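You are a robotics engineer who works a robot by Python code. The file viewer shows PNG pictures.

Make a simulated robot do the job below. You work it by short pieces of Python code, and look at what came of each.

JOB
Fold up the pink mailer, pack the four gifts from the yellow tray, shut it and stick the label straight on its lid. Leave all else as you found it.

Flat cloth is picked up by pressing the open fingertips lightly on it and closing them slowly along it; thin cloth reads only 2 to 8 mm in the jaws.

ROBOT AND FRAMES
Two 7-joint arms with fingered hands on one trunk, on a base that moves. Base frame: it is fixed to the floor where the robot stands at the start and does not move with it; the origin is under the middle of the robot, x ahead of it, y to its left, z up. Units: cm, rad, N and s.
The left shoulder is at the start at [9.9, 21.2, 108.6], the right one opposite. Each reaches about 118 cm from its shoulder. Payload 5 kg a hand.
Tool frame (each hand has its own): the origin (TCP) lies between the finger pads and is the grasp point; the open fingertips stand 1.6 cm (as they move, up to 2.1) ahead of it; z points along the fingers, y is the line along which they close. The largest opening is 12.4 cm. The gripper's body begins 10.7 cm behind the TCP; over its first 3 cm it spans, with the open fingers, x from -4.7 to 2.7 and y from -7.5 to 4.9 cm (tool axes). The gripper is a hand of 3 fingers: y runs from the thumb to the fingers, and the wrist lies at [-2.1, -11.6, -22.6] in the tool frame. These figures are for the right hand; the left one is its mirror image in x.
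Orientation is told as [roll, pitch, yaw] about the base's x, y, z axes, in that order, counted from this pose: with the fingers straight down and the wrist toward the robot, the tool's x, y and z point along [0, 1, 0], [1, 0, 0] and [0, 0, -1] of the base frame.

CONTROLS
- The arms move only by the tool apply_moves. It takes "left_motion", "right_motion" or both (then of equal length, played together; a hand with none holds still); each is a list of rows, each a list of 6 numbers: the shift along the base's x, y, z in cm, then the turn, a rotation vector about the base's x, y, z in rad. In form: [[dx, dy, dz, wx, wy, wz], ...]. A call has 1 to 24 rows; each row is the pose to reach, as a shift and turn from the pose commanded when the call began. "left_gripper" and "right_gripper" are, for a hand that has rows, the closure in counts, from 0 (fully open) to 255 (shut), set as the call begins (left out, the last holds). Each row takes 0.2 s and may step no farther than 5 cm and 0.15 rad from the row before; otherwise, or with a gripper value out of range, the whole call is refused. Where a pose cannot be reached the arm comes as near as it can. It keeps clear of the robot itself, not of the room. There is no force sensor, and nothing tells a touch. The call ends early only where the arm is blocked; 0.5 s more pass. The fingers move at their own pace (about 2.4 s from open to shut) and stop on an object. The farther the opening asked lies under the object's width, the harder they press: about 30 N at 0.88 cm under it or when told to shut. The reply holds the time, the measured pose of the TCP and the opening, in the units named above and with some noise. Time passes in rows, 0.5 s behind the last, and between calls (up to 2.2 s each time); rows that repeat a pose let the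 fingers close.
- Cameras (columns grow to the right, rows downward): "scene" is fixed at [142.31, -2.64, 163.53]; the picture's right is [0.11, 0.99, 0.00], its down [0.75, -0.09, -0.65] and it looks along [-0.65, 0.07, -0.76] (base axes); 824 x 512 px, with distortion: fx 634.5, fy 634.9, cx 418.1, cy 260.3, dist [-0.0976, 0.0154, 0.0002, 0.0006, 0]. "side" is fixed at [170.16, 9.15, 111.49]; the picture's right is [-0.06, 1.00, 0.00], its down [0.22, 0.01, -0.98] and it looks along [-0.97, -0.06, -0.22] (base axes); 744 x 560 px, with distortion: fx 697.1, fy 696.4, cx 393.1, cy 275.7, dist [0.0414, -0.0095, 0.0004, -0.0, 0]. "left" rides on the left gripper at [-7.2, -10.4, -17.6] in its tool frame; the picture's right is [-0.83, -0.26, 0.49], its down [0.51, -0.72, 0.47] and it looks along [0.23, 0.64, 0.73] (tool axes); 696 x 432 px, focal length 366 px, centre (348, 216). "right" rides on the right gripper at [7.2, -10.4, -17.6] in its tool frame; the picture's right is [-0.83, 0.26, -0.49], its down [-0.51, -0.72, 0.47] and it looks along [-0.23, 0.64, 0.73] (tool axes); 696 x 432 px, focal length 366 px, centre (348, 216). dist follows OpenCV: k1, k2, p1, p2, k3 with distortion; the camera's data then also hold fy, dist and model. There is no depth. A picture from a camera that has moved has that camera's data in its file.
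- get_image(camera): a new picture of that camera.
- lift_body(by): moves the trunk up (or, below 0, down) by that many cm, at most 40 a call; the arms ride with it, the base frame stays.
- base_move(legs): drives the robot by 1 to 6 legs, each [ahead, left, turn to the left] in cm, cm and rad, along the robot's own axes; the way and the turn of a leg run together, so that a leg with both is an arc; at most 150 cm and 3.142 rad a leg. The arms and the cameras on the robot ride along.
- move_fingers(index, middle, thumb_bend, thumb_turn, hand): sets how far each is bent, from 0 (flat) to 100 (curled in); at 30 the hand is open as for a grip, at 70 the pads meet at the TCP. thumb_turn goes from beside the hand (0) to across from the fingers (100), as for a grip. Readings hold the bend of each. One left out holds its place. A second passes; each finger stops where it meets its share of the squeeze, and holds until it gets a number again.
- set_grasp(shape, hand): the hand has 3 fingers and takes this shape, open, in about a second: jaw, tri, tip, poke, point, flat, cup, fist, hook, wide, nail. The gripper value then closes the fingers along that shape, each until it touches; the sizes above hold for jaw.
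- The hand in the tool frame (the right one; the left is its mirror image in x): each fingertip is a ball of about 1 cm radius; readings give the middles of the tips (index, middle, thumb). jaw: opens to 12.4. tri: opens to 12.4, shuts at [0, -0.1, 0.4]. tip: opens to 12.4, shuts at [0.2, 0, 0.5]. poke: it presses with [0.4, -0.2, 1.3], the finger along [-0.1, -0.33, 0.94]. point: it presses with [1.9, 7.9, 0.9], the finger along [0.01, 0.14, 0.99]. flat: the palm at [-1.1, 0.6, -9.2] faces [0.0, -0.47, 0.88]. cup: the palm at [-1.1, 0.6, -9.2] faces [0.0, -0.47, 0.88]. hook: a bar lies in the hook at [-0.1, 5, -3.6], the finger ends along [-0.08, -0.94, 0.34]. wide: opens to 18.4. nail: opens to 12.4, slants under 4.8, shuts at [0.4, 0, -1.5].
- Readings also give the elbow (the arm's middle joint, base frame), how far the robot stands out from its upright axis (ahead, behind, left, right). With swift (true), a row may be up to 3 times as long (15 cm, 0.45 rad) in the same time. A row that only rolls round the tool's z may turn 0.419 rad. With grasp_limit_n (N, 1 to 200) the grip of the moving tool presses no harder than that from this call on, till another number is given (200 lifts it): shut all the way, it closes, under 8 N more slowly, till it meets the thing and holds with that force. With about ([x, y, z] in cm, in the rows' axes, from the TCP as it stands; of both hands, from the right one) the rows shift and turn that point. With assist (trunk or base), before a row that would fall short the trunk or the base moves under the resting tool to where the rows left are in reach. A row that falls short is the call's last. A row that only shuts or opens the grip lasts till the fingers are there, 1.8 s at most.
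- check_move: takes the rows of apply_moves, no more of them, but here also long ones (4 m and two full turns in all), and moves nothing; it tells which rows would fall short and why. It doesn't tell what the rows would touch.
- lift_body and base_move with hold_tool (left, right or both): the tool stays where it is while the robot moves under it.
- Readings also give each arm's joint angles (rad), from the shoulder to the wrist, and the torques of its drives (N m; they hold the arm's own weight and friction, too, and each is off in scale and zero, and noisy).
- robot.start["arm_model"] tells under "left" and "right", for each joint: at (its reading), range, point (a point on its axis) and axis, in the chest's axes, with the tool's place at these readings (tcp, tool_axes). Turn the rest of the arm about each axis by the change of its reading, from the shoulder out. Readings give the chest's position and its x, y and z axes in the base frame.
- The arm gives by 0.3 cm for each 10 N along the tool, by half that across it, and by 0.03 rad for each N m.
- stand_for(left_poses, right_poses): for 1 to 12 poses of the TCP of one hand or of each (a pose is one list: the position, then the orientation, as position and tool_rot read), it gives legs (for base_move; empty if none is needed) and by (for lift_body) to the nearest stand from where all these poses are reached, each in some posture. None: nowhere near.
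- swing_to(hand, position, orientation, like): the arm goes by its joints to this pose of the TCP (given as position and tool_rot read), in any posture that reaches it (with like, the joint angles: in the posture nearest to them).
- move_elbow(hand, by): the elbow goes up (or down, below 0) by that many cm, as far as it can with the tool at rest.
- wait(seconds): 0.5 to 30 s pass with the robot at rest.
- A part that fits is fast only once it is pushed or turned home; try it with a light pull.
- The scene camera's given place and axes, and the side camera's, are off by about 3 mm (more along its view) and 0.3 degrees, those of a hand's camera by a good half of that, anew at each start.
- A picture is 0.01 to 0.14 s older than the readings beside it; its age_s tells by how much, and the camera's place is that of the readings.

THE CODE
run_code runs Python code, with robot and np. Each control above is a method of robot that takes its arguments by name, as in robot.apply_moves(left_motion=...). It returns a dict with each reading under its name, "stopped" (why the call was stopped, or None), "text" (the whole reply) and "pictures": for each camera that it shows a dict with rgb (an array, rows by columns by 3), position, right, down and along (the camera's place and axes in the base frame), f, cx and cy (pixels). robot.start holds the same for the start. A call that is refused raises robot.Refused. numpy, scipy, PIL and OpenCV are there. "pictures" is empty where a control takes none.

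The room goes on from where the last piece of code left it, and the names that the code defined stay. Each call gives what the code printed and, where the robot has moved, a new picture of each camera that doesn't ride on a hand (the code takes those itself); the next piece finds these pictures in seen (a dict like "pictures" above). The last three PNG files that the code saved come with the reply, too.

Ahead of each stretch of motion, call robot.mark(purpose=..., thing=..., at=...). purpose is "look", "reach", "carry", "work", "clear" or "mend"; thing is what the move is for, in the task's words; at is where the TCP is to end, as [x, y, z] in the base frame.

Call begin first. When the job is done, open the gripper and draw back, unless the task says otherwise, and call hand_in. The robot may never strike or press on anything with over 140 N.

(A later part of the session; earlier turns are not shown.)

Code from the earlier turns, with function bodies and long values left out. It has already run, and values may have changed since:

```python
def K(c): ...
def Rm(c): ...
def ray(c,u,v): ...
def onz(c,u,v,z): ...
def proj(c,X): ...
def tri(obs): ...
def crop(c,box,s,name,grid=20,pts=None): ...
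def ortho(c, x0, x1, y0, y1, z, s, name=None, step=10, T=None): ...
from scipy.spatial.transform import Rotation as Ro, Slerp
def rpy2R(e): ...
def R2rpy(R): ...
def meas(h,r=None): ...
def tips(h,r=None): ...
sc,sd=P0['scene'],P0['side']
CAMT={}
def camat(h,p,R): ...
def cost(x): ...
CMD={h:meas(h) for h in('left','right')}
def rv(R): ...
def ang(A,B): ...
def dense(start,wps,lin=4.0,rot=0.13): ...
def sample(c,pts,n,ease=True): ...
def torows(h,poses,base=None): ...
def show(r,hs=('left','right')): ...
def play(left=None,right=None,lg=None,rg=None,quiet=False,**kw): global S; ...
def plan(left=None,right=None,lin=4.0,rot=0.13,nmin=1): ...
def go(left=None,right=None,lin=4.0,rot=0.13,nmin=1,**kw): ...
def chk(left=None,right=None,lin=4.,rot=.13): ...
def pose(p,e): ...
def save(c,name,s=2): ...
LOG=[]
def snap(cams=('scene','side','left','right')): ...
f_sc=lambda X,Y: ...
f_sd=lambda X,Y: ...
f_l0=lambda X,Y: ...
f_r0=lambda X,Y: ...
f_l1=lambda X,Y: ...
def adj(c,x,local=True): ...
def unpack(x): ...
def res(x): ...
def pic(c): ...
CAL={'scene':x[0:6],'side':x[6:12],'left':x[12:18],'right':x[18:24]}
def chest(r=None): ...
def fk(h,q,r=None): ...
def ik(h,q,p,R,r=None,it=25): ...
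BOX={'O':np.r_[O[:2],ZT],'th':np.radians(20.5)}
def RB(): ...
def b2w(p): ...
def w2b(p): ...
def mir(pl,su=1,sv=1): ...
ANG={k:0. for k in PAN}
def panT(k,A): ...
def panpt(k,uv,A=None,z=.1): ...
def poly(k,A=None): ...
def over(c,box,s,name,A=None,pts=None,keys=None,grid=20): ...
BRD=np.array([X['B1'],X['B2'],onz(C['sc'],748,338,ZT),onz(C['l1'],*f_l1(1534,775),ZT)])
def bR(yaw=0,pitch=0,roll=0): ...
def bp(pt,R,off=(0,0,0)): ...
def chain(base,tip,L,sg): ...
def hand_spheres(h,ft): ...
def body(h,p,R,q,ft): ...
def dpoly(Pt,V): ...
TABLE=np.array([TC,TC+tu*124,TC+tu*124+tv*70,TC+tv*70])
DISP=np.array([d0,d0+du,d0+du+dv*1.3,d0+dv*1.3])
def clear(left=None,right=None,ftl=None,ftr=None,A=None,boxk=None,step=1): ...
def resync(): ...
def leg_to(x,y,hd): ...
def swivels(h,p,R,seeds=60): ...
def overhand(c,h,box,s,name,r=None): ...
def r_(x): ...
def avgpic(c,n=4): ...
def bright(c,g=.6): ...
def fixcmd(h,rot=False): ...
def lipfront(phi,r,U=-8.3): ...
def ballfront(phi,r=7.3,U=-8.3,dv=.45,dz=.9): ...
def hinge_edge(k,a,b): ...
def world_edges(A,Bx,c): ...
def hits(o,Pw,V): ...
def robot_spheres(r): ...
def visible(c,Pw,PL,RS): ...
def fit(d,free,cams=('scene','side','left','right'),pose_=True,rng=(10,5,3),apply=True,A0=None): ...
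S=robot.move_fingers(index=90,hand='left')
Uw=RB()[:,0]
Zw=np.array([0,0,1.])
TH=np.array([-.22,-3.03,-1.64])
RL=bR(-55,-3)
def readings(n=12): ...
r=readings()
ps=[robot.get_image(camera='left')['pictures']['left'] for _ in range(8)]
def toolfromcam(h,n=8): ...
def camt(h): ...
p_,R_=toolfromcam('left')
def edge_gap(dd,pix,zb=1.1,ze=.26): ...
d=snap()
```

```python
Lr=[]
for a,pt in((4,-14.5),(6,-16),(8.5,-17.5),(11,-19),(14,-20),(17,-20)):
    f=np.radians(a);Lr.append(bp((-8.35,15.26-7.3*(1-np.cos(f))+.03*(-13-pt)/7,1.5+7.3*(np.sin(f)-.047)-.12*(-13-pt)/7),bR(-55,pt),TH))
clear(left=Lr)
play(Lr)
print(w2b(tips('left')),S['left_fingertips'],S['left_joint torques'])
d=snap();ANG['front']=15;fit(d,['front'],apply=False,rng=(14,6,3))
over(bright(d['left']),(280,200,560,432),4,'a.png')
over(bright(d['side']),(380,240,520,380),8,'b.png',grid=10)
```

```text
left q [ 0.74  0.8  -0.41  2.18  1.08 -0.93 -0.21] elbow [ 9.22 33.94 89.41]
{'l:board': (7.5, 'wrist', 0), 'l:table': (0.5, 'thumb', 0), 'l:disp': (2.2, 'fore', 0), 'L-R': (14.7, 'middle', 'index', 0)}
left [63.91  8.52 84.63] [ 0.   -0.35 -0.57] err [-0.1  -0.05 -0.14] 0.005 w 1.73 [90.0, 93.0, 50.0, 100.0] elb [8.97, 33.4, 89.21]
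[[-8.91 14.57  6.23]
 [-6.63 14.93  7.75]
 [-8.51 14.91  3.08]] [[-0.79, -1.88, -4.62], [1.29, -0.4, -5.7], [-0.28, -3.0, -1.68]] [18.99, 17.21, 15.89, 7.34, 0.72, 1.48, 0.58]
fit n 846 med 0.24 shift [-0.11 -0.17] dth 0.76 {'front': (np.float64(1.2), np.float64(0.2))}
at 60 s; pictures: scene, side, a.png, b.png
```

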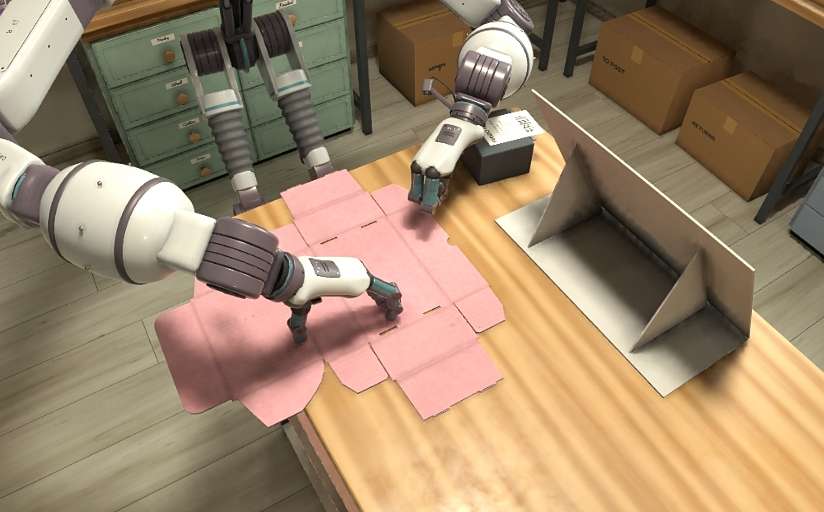

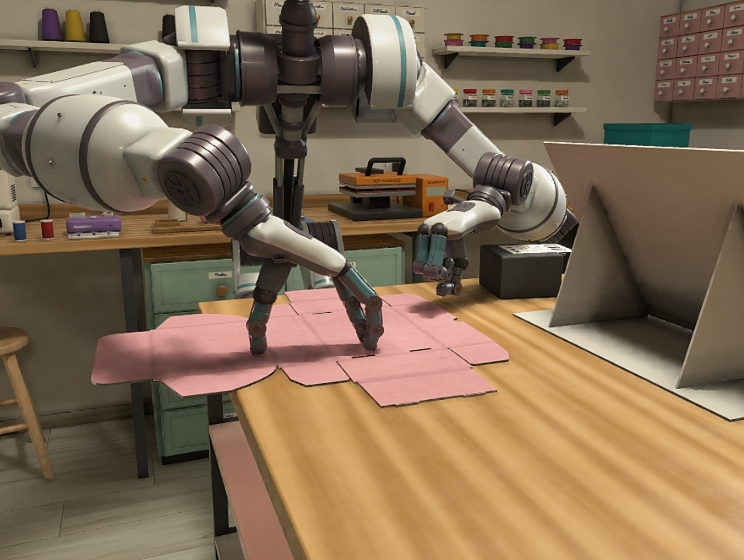

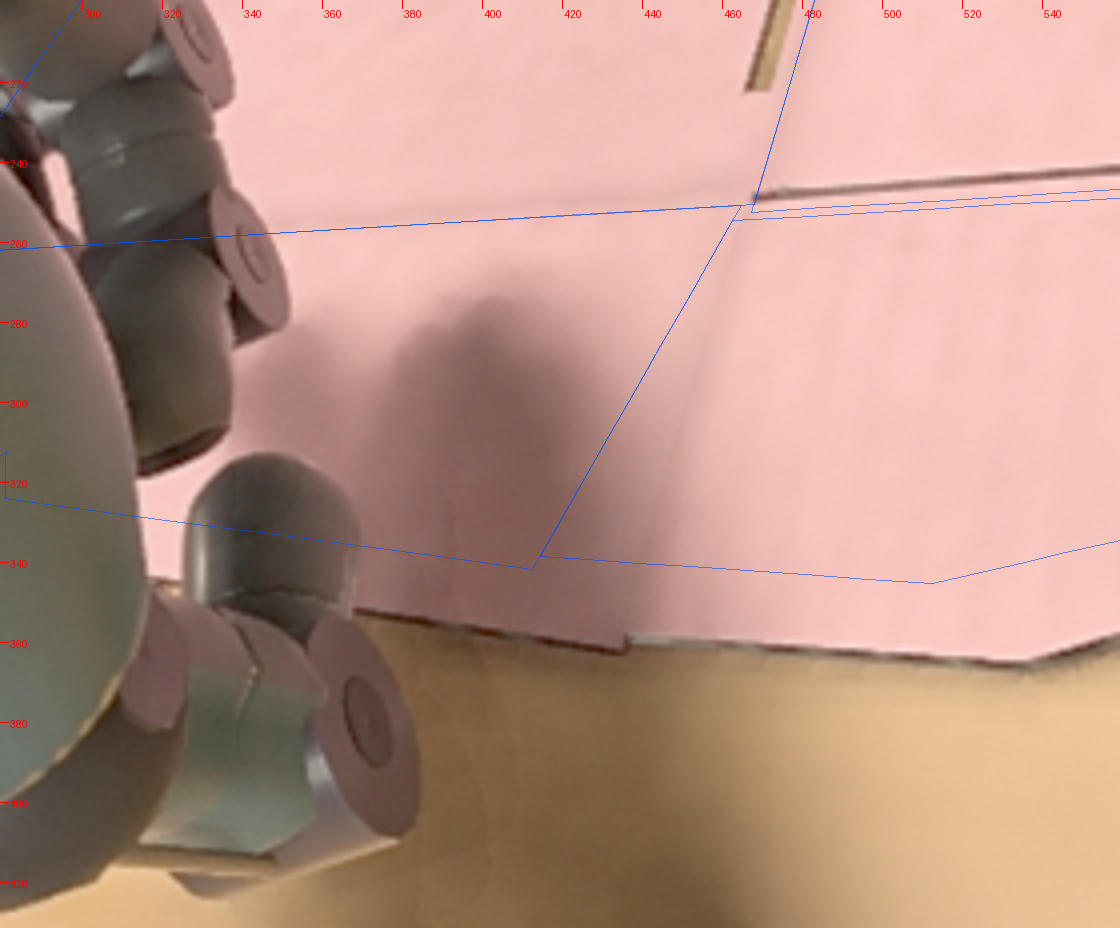

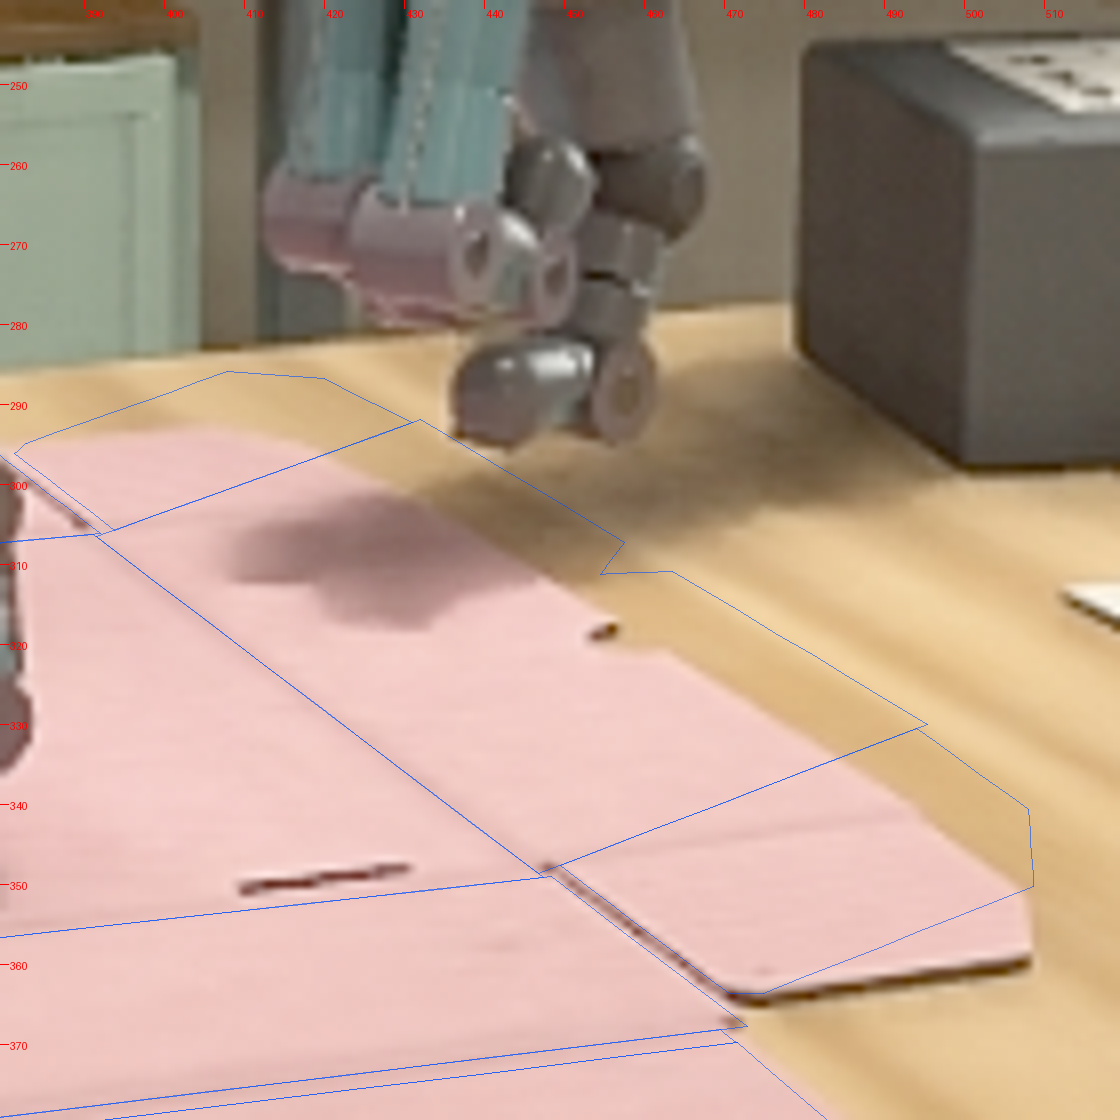

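```python
ANG['front']=1.2;fit(LOG[-1],['front'],rng=(8,4,2))
print(np.degrees(BOX['th']),w2b(TABLE),w2b(DISP),w2b(BRD))
ortho(LOG[-1]['scene'],-40,10,-45,50,0,12,'a.png',step=5,T=lambda Y:b2w(Y))
```

```text
fit n 847 med 0.24 shift [-0.12 -0.17] dth 0.74 {'front': (np.float64(1.1), np.float64(0.1))}
23.172727234155648 [[-25.33 -21.49   0.  ]
 [ 98.62 -18.19   0.  ]
 [ 96.76  51.79   0.  ]
 [-27.2   48.48   0.  ]] [[ -9.24  26.73   0.  ]
 [-20.47  27.9    0.  ]
 [-18.99  42.12   0.  ]
 [ -7.75  40.95   0.  ]] [[-0.84 28.03 26.36]
 [41.33 29.11 26.37]
 [40.73 44.4   0.  ]
 [-1.23 43.1   0.  ]]
at 60 s; pictures: a.png
```

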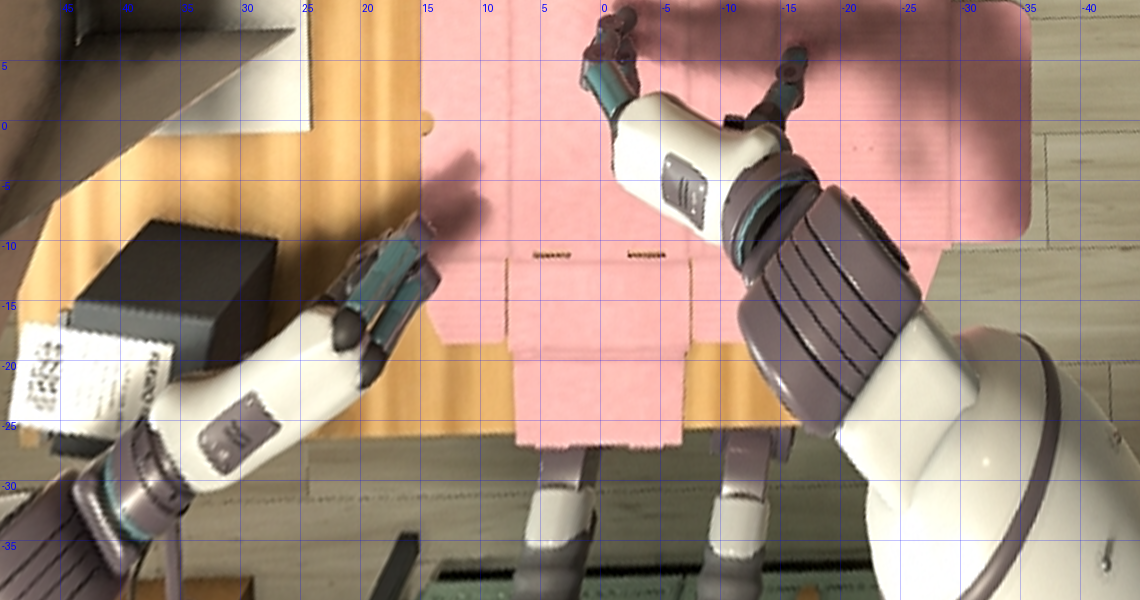

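```python
robot.mark(purpose='carry',thing='pink mailer (slide it over the table edge)',at=(CMD['right'][0]-RB()[:,0]*18.5).tolist())
pR,RR_=CMD['right']
go([bp((-10,17,8),bR(-55,-12),TH)],[(pR+Zw*.25,RR_)],lin=2.5)
t=np.array(S['robot x, y, heading']);n=t[:2]-RB()[:2,0]*18.5
old=dict(CMD);p0R=meas('right')[0]
S=robot.base_move(legs=[leg_to(n[0],n[1],t[2])]);print(S['stopped'],S['robot x, y, heading'],S['time'])
sh=meas('right')[0]-p0R;print(sh,S['right_fingertips'],S['right_joint torques'])
resync();CMD['right']=(np.r_[CMD['right'][0][:2],old['right'][0][2]],CMD['right'][1])
d=snap();BOX['O']=BOX['O']+np.r_[sh[:2],0]
over(d['scene'],(100,100,560,400),3,'a.png')
```

```text
left [61.17  9.5  89.01] [ 0.   -0.21 -0.56] err [-0.28 -0.   -0.12] 0.003 w 1.73 [90.0, 93.0, 50.0, 100.0] elb [11.0, 36.11, 92.43]
right [84.28 -6.71 83.64] [-0.   -0.03  1.85] err [-0.01  0.1   0.39] 0.008 w 11.19 [30.0, 30.0, 38.0, 97.0] elb [68.87, -56.71, 110.49]
None [-7.0, -31.09, 0.348] 62.8
[-17.53  -7.67   0.03] [[0.95, 7.05, 0.32], [-1.47, 7.06, 0.59], [0.33, -6.81, 0.22]] [36.09, 3.01, 19.7, 4.66, -0.19, 0.69, -0.21]
at 63 s; pictures: scene, side, a.png
```

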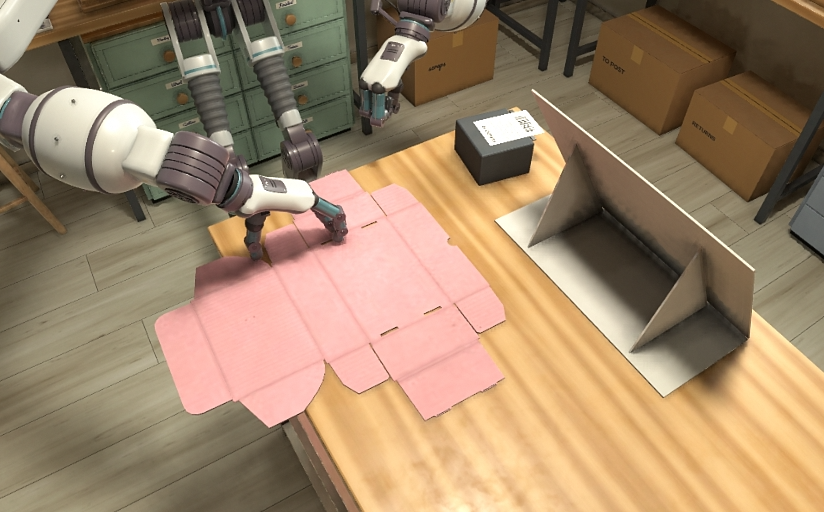

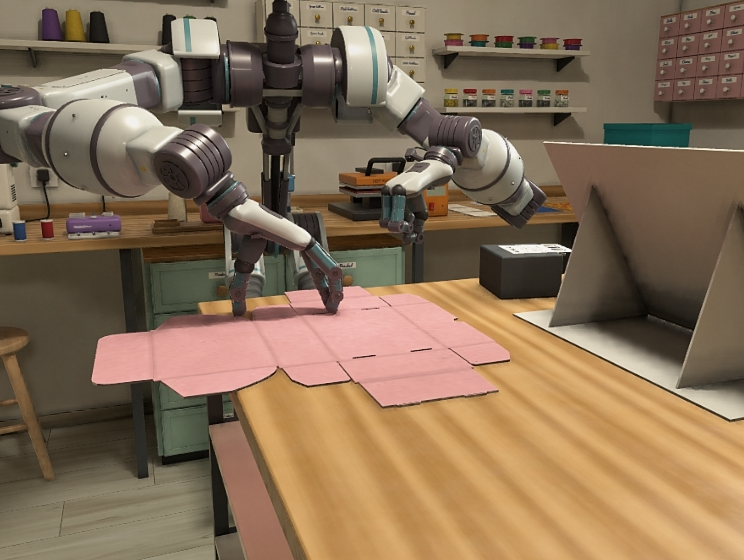

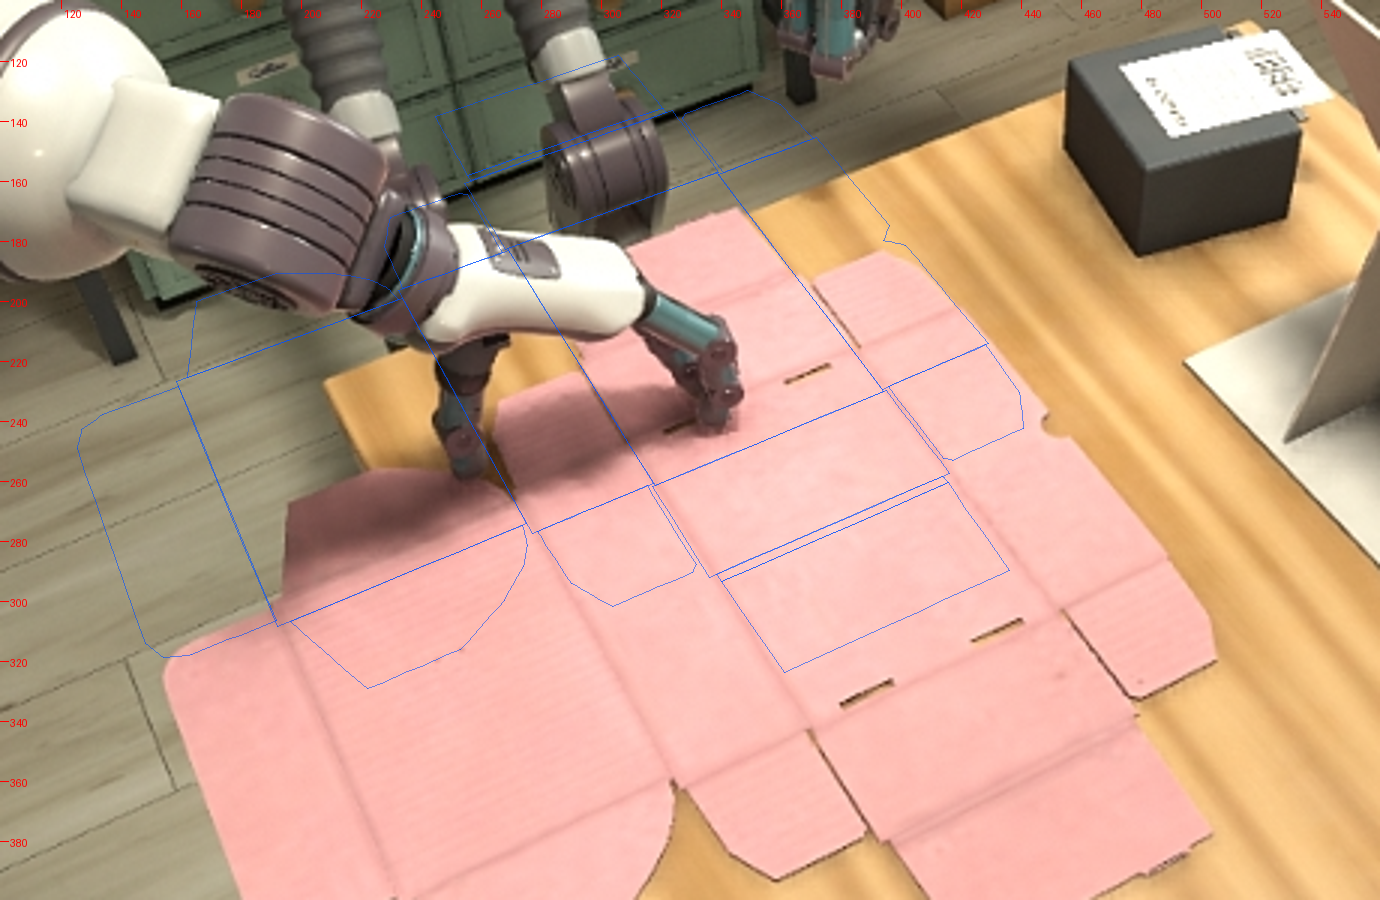

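```python
BOX['O']=BOX['O']-np.r_[sh[:2],0]
fit(LOG[-1],['front'],rng=(8,4,2))
robot.mark(purpose='mend',thing='pink mailer (slide it over the table edge)',at=b2w((-1.5,-10,1.2)).tolist())
RR=bR(80,-.6)
go(right=[(CMD['right'][0]+Zw*2.2+Uw*2,CMD['right'][1]),bp((-1.5,-10,3.2),RR)],lin=3)
S=robot.set_grasp(shape='tip',hand='right');print(S['right_fingertips'],S['right_bend'])
```

```text
fit n 961 med 0.25 shift [0.13 0.05] dth -0.01 {'front': (np.float64(1.6), np.float64(0.2))}
right [ 77.23 -10.25  85.66] [ 0.   -0.01  1.8 ] err [0.17 0.07 0.36] 0.002 w 12.37 [30.0, 30.0, 30.0, 97.0] elb [53.54, -54.92, 111.32]
[[0.03, 7.14, 0.24], [-1.46, -0.24, -5.23], [-0.11, -7.22, 0.21]] [31.0, 90.0, 30.0, 97.0]
at 66 s; pictures: scene, side
```

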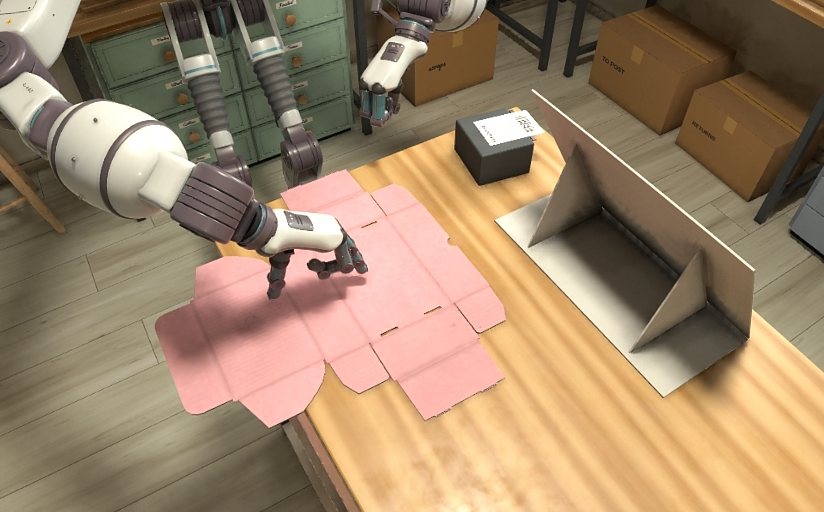

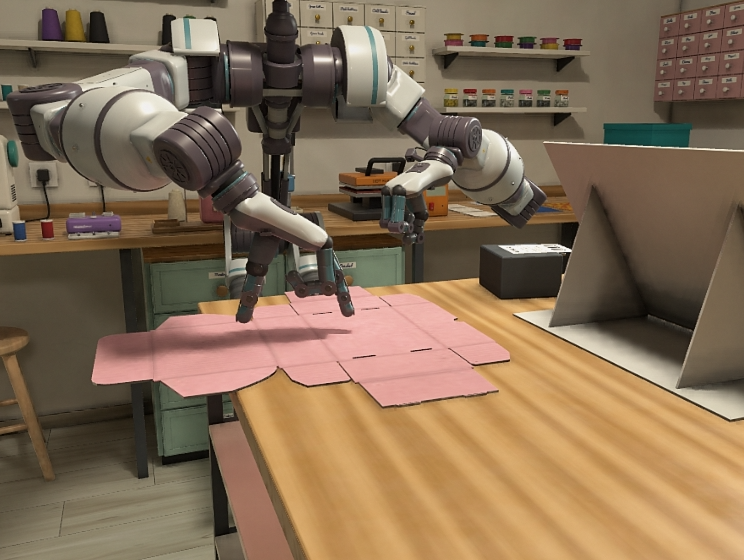

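```python
fixcmd('right')
play(right=[bp((-1.5,-10,z),RR) for z in(2.2,1.5,1.1,.95,.95)]+[bp((-1.5-u,-10,.95),RR) for u in(.7,1.8,3,4)])
print(w2b(tips('right')),S['right_fingertips'],S['right_joint torques'])
d=snap()
over(d['scene'],(100,100,560,440),3,'a.png')
```

```text
right [ 73.39 -12.01  83.33] [-0.01 -0.    1.8 ] err [ 0.01 -0.12  0.28] 0.009 w 10.92 [33.0, 93.0, 34.0, 98.0] elb [52.5, -58.9, 110.55]
[[ -4.53  -3.41   1.  ]
 [ -4.45 -10.78   6.9 ]
 [ -6.68 -17.24   0.99]] [[0.17, 6.77, 0.26], [-1.22, -0.45, -5.66], [-0.11, -7.22, 0.21]] [39.74, 1.41, 20.45, 6.49, 0.57, -0.08, 0.09]
at 70 s; pictures: scene, side, a.png
```

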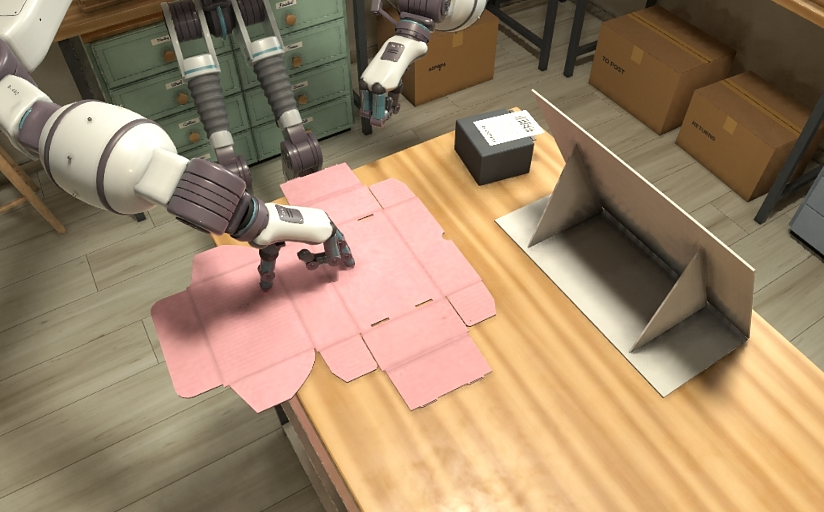

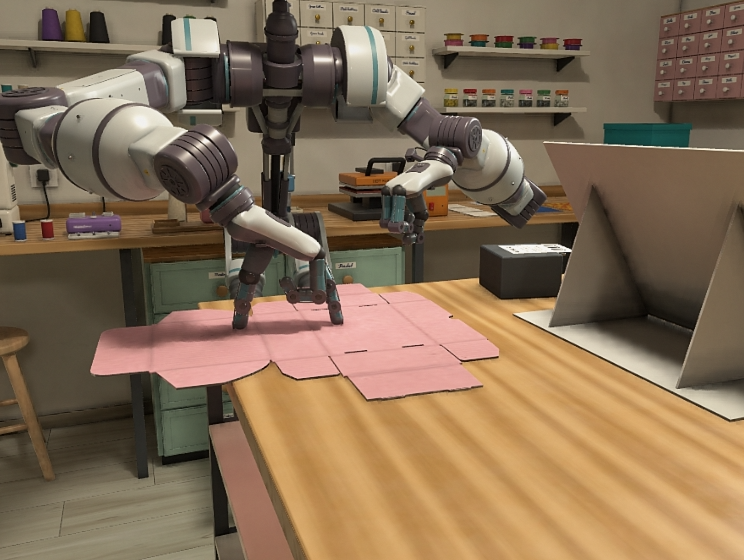

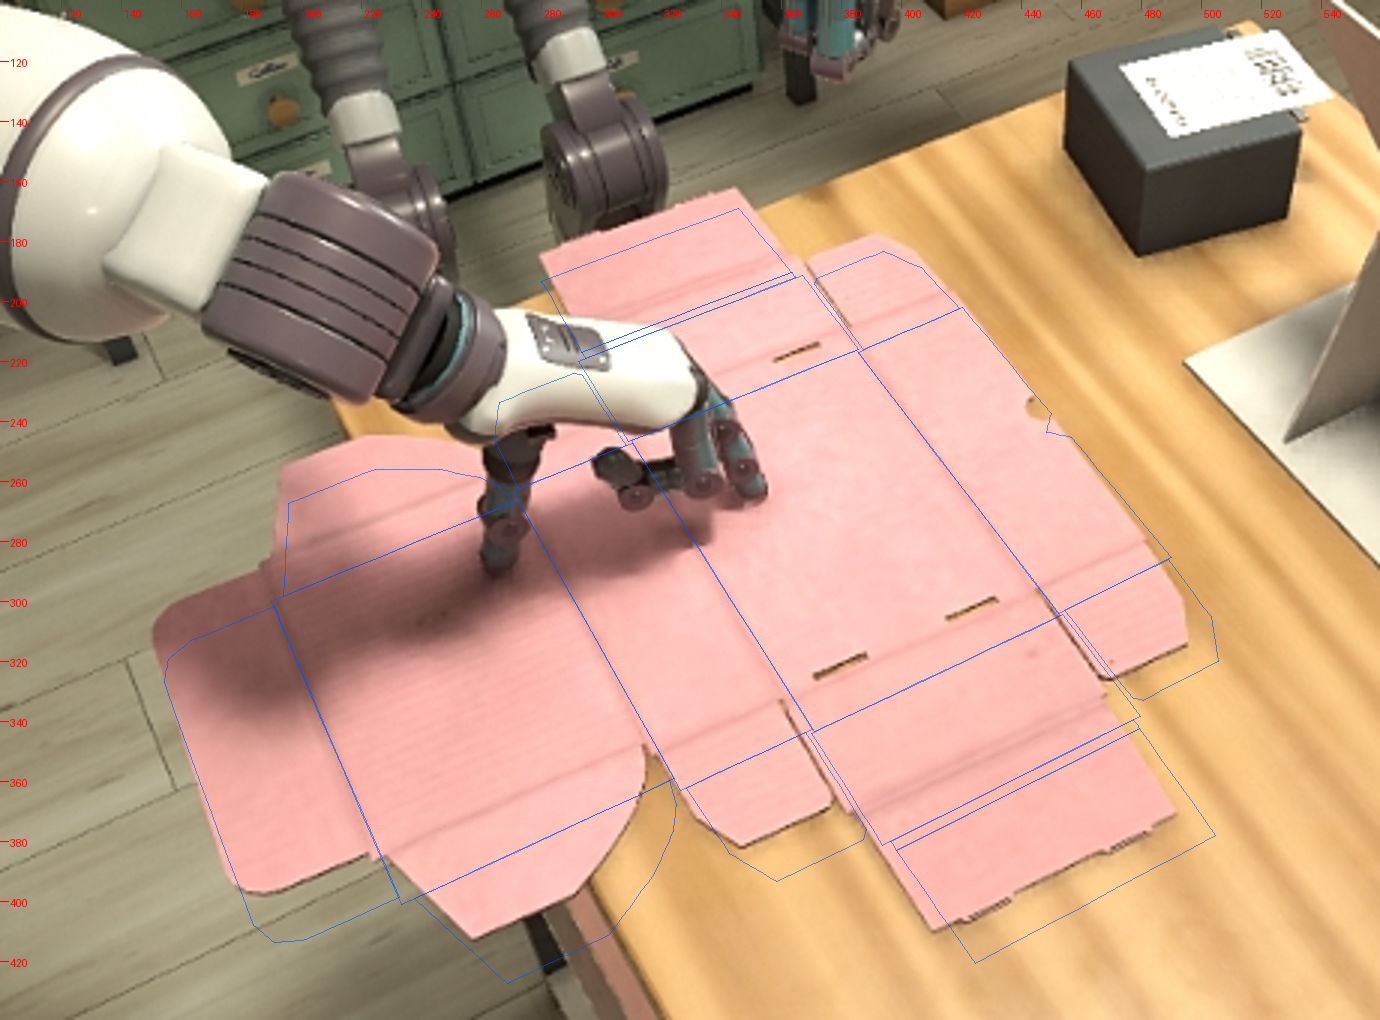

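```python
F0=dict(O=BOX['O'].copy(),th=BOX['th'])
BOX['O']=BOX['O']-RB()[:,0]*2.6;fit(LOG[-1],[],cams=('scene','side'),rng=(8,4,2))
print(w2b(tips('right')),w2b(F0['O']))
Uw=RB()[:,0];Vw=RB()[:,1]
pR,RR_=CMD['right']
robot.mark(purpose='carry',thing='pink mailer (slide it over the table edge)',at=(pR-Uw*8).tolist())
play(right=[(pR-Uw*u-Zw*.15,RR_) for u in(0,.6,1.5,2.5,3.5,4.5,5.5,6.5,7.3,8)])
d=snap();BOX['O']=BOX['O']-Uw*6.5;fit(d,[],cams=('scene','side'),rng=(20,10,4,2))
print(w2b(tips('right')),S['right_fingertips'],w2b(F0['O']),w2b(TABLE))
over(d['scene'],(100,100,560,440),3,'a.png')
```

```text
fit n 651 med 0.21 shift [ 0.46 -0.1 ] dth -1.72 {}
[[ -2.29  -3.38   1.  ]
 [ -1.99 -10.75   6.9 ]
 [ -4.02 -17.27   0.99]] [2.14 0.16 0.  ]
right [ 66.01 -14.71  83.64] [-0.01 -0.02  1.8 ] err [0.07 0.11 0.74] 0.011 w 10.47 [36.0, 93.0, 38.0, 98.0] elb [50.73, -64.92, 110.92]
fit n 349 med 0.37 shift [-0.47 -0.11] dth 1.19 {}
[[ -3.26  -3.81   1.  ]
 [ -3.12 -10.45   7.2 ]
 [ -5.46 -16.44   1.23]] [[0.1, 5.98, 0.63], [-1.22, -0.45, -5.66], [0.13, -6.84, 0.21]] [9.11 0.09 0.  ] [[-16.14 -21.7    0.  ]
 [107.78 -17.21   0.  ]
 [105.24  52.74   0.  ]
 [-18.68  48.25   0.  ]]
at 73 s; pictures: scene, side, a.png
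```

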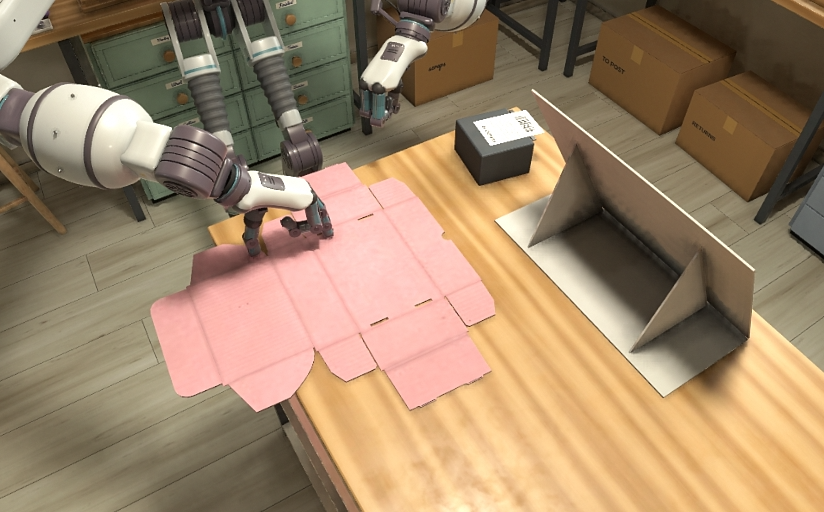

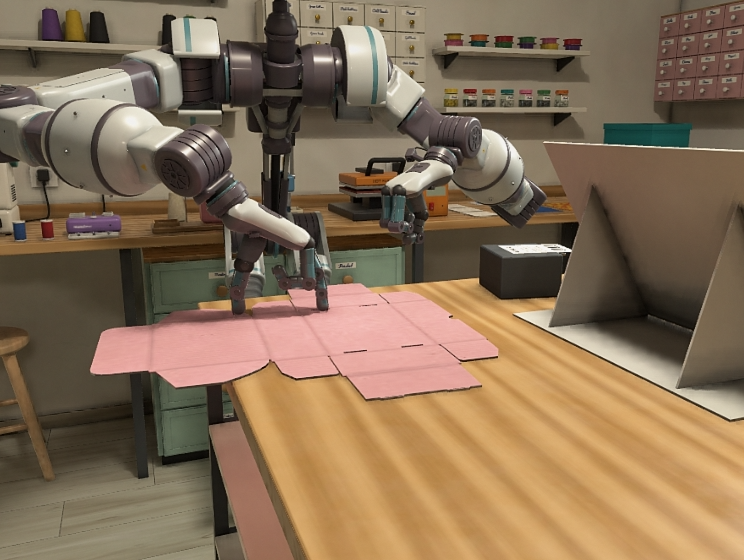

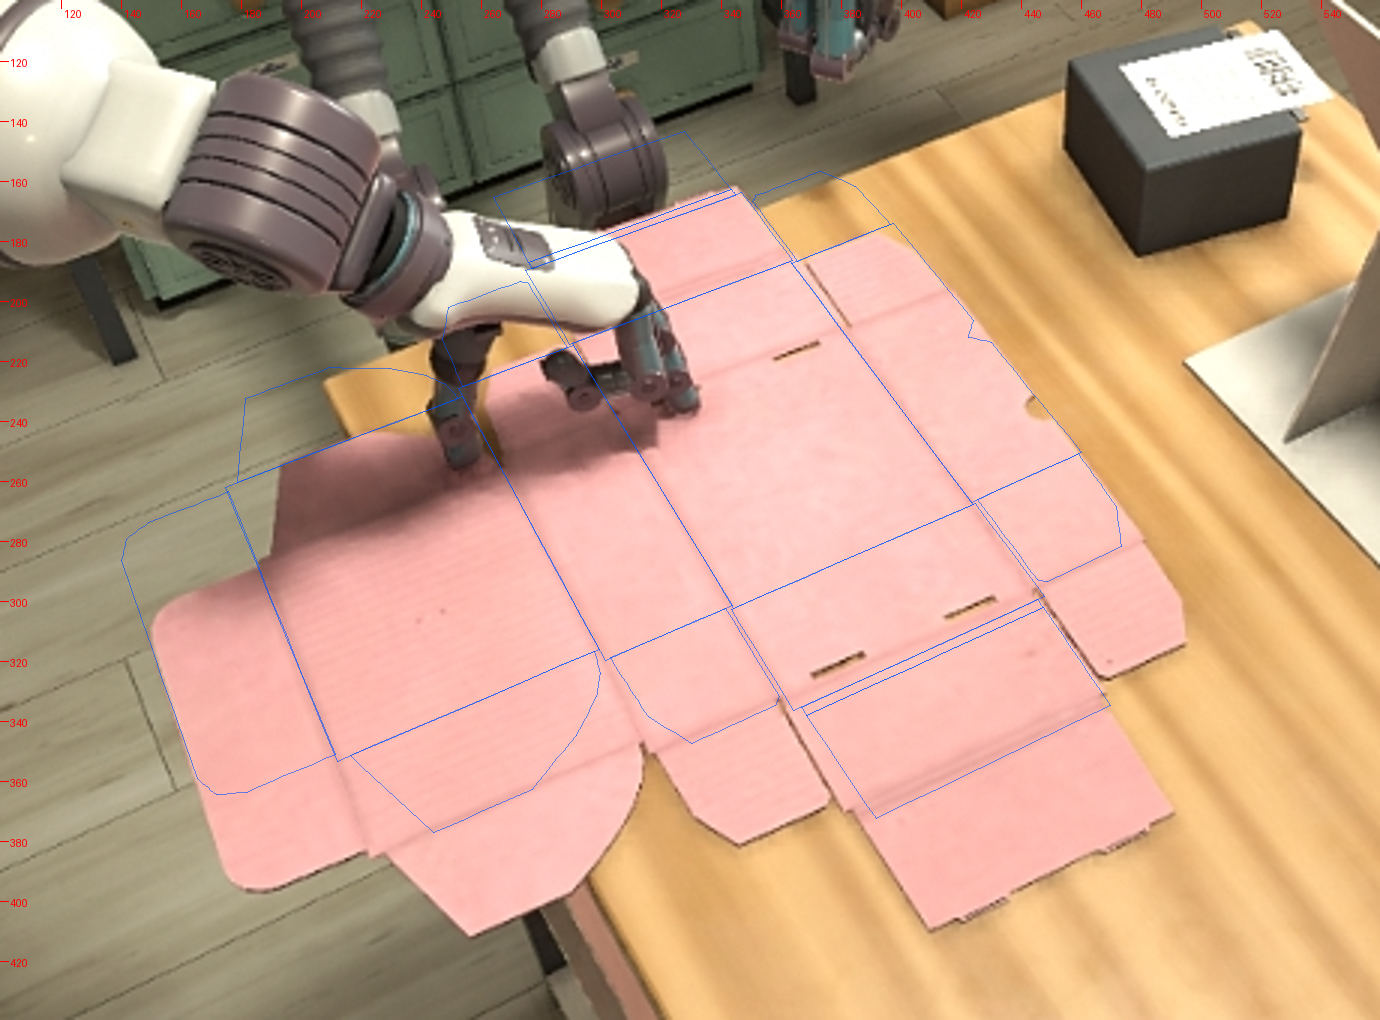

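```python
BOX['O']=F0['O']-Ro.from_euler('z',F0['th']).as_matrix()[:,0]*2.2;BOX['th']=F0['th']-np.radians(1.7)
fit(LOG[-1],[],cams=('scene','side'),rng=(8,4,2))
Uw=RB()[:,0];Vw=RB()[:,1]
print(np.degrees(BOX['th']),w2b(TABLE),w2b(CMD['left'][0]),w2b([*S['robot x, y, heading'][:2],0]))
RP=bR(-18,-84)
WL=[bp((-31,9,5),bR(-35,-50)),bp((-30.5,1.5,.3),RP),bp((-26.0,0,.15),RP)]
pR,RR_=CMD['right']
WR=[(pR+Zw*3.5,RR_)]
pl=plan(WL,WR);clear(**pl,ftl=[[-.85,3.5,.9],[1.6,3.5,.9],[0,-3.5,.8]],boxk=['inN','efN']);chk(WL+[bp((-42.5,0,.3),RP)])
```

```text
fit n 681 med 0.24 shift [-0.03 -0.11] dth -0.20 {}
21.265181280949513 [[-22.5  -22.2    0.  ]
 [101.27 -14.77   0.  ]
 [ 97.08  55.11   0.  ]
 [-26.7   47.68   0.  ]] [-25.37  13.74   6.81] [-84.83   1.27 -82.1 ]
left q [ 0.21  0.16 -0.41  1.93  0.27  0.54 -0.29] elbow [-19.53  -6.4   75.69]
right q [ 1.78  0.77 -1.43  1.61  1.79 -1.   -0.76] elbow [ 50.84 -65.31 112.03]
{'l:table': (2.6, 'middle', 11), 'l:inN': (2.4, 'index', 11), 'l:efN': (7.0, 'middle', 0), 'r:table': (-0.5, 'index', 0), 'L-R': (12.9, 'middle', 'index', 11)}
17 rows: every row is in reach
left fingertips at the last pose, as now bent (base frame): [[28.2, -18.0, 81.0], [27.1, -16.0, 82.6], [30.9, -17.4, 79.6]]
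at 75 s; pictures: scene, side
```

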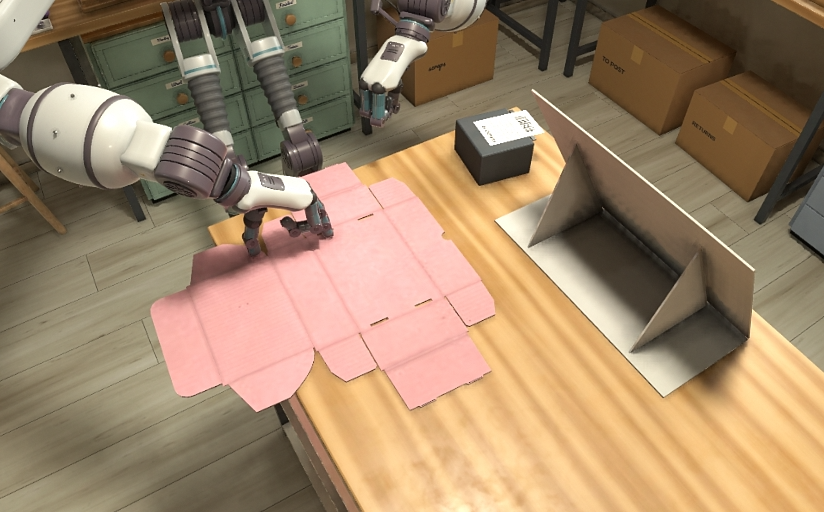

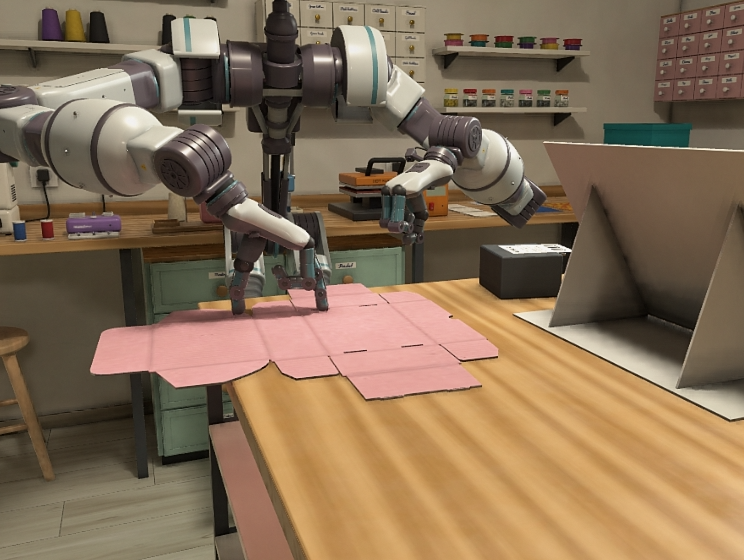

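```python
robot.mark(purpose='reach',thing='overhanging side flap of the pink mailer',at=WL[-1][0].tolist())
S=robot.set_grasp(shape='jaw',hand='left')
fixcmd('left')
pl=plan(WL[:2],WR,lin=3.5,rot=.14)
play(**pl,lg=140)
print(S['left_fingertips'],w2b(tips('left')),S['left_joint angles'])
d=snap()
over(d['left'],(0,0,696,432),2,'a.png')
```

```text
left [ 43.73 -11.21  82.38] [-0.01 -1.47  0.07] err [ 0.2  -0.03 -0.02] 0.004 w 5.72 [52.0, 52.0, 52.0, 100.0] elb [-23.63, -6.44, 77.05]
right [ 65.89 -14.78  86.51] [ 0.   -0.01  1.8 ] err [-0.05  0.04  0.11] 0.003 w 11.86 [30.0, 93.0, 33.0, 97.0] elb [50.74, -65.65, 112.2]
[[-0.84, 3.79, 0.48], [1.5, 3.79, 0.52], [0.01, -3.9, 0.31]] [[-29.76   0.34   4.  ]
 [-29.     2.56   4.  ]
 [-30.41   1.43  -3.63]] [0.113, 0.197, -0.403, 1.993, 0.271, 0.572, -0.293]
at 79 s; pictures: scene, side, a.png
```

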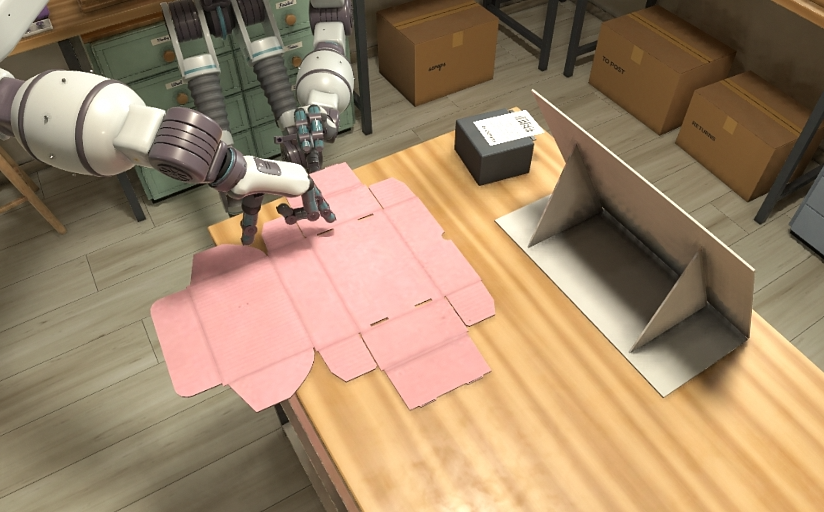

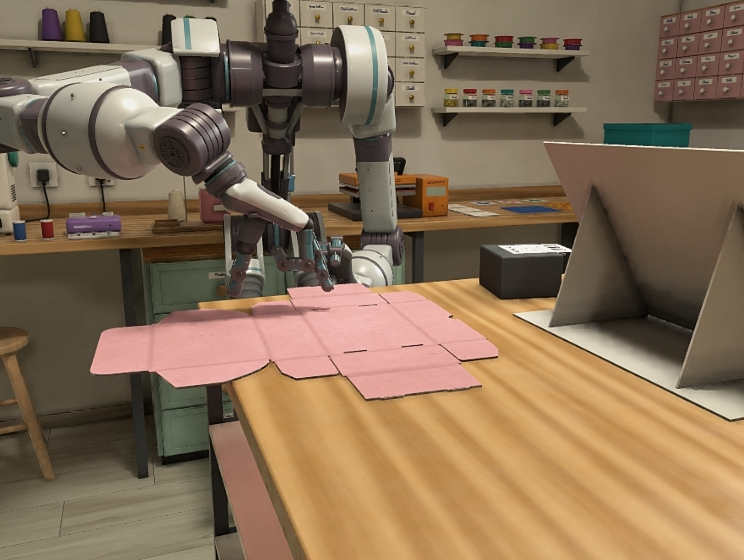

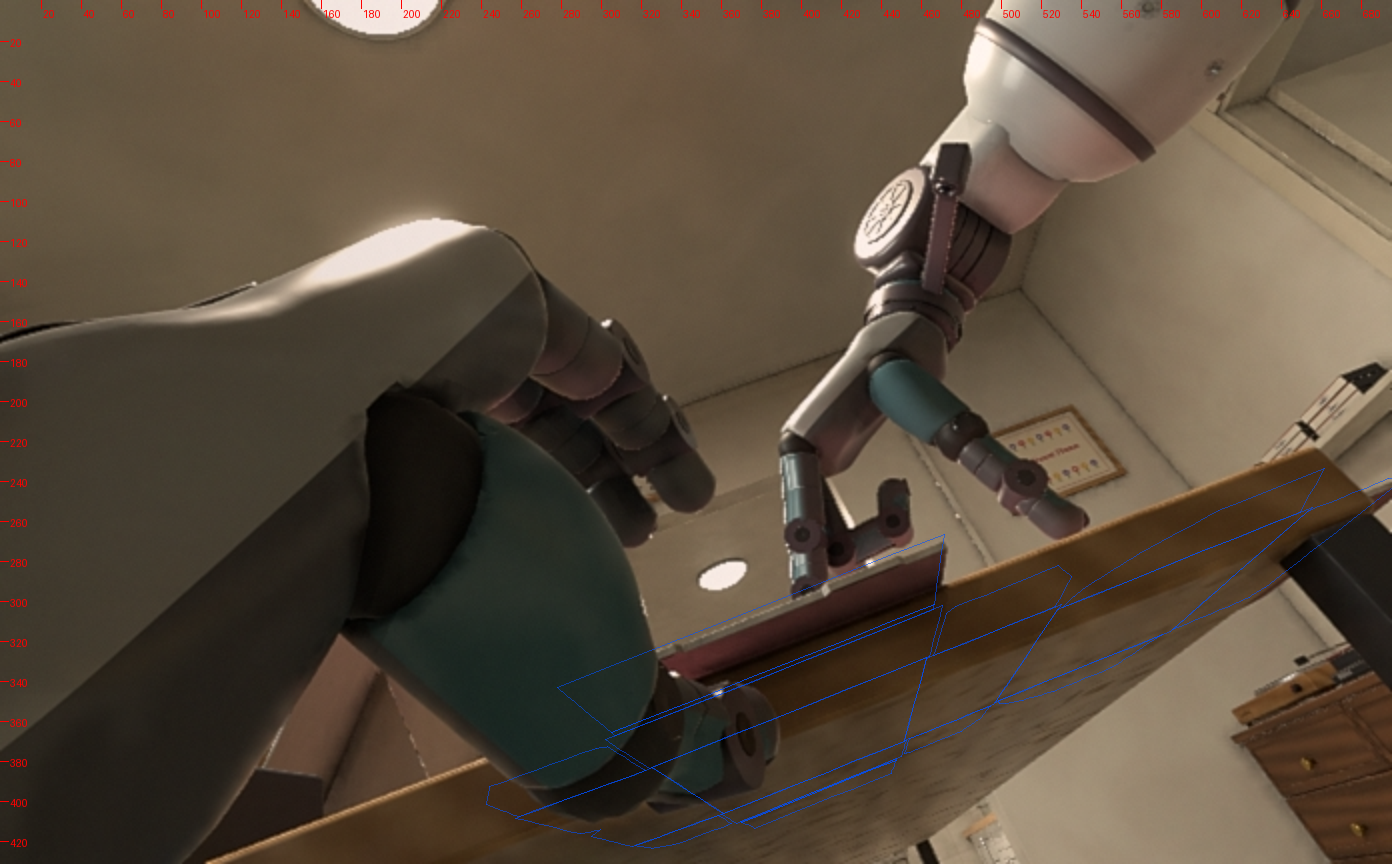

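```python
print(onz(sc,140,205,0),onz(sc,352,132,0),onz(sc,140,200,0))
fixcmd('left')
go([bp((-26.0,0,.05),RP)],lin=1.6,lg=190,grasp_limit_n=15)
play([CMD['left']],lg=255)
print(S['left_fingertips'],w2b(tips('left')))
pL,RL_=CMD['left']
robot.mark(purpose='carry',thing='pink mailer (slide it over the table edge)',at=(pL-Uw*16.8).tolist())
play([(pL-Uw*16.8*(.5-.5*np.cos(np.pi*t)),RL_) for t in np.arange(1,11)/10])
d=snap();BOX['O']=BOX['O']-Uw*16.8;fit(d,[],cams=('scene','side'),rng=(10,4,2))
print(w2b(tips('left')),w2b(TABLE),np.degrees(BOX['th']))
over(d['scene'],(100,80,500,380),3,'a.png')
```

```text
[-36.19 -87.17   0.  ] [-69.62  -5.76   0.  ] [-38.96 -87.66   0.  ]
left [ 48.32 -10.87  82.25] [-0.01 -1.47  0.07] err [0.05 0.08 0.1 ] 0.003 w 3.65 [59.0, 59.0, 58.0, 100.0] elb [-19.18, -6.25, 75.71]
left [ 48.32 -10.94  82.35] [-0.02 -1.47  0.08] err [0.05 0.01 0.2 ] 0.004 w 0.0 [70.0, 70.0, 69.0, 100.0] elb [-19.33, -6.77, 76.01]
[[-0.91, 0.78, 0.53], [1.62, 0.81, 0.45], [0.07, -1.11, 0.35]] [[-25.65  -1.06   0.97]
 [-24.95   1.37   1.01]
 [-25.7   -0.02  -0.89]]
left [ 32.57 -17.19  82.02] [-0.02 -1.47  0.08] err [-0.04 -0.15 -0.13] 0.005 w 0.0 [70.0, 70.0, 69.0, 100.0] elb [-33.88, -8.36, 82.03]
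fit n 650 med 0.22 shift [-0.21  0.39] dth 1.20 {}
[[-25.61  -0.99   0.59]
 [-24.82   1.35   0.73]
 [-25.64   0.01  -1.22]] [[ -5.96 -22.47   0.  ]
 [117.94 -17.63   0.  ]
 [115.21  52.32   0.  ]
 [ -8.69  47.48   0.  ]] 22.464014186844505
at 85 s; pictures: scene, side, a.png
```

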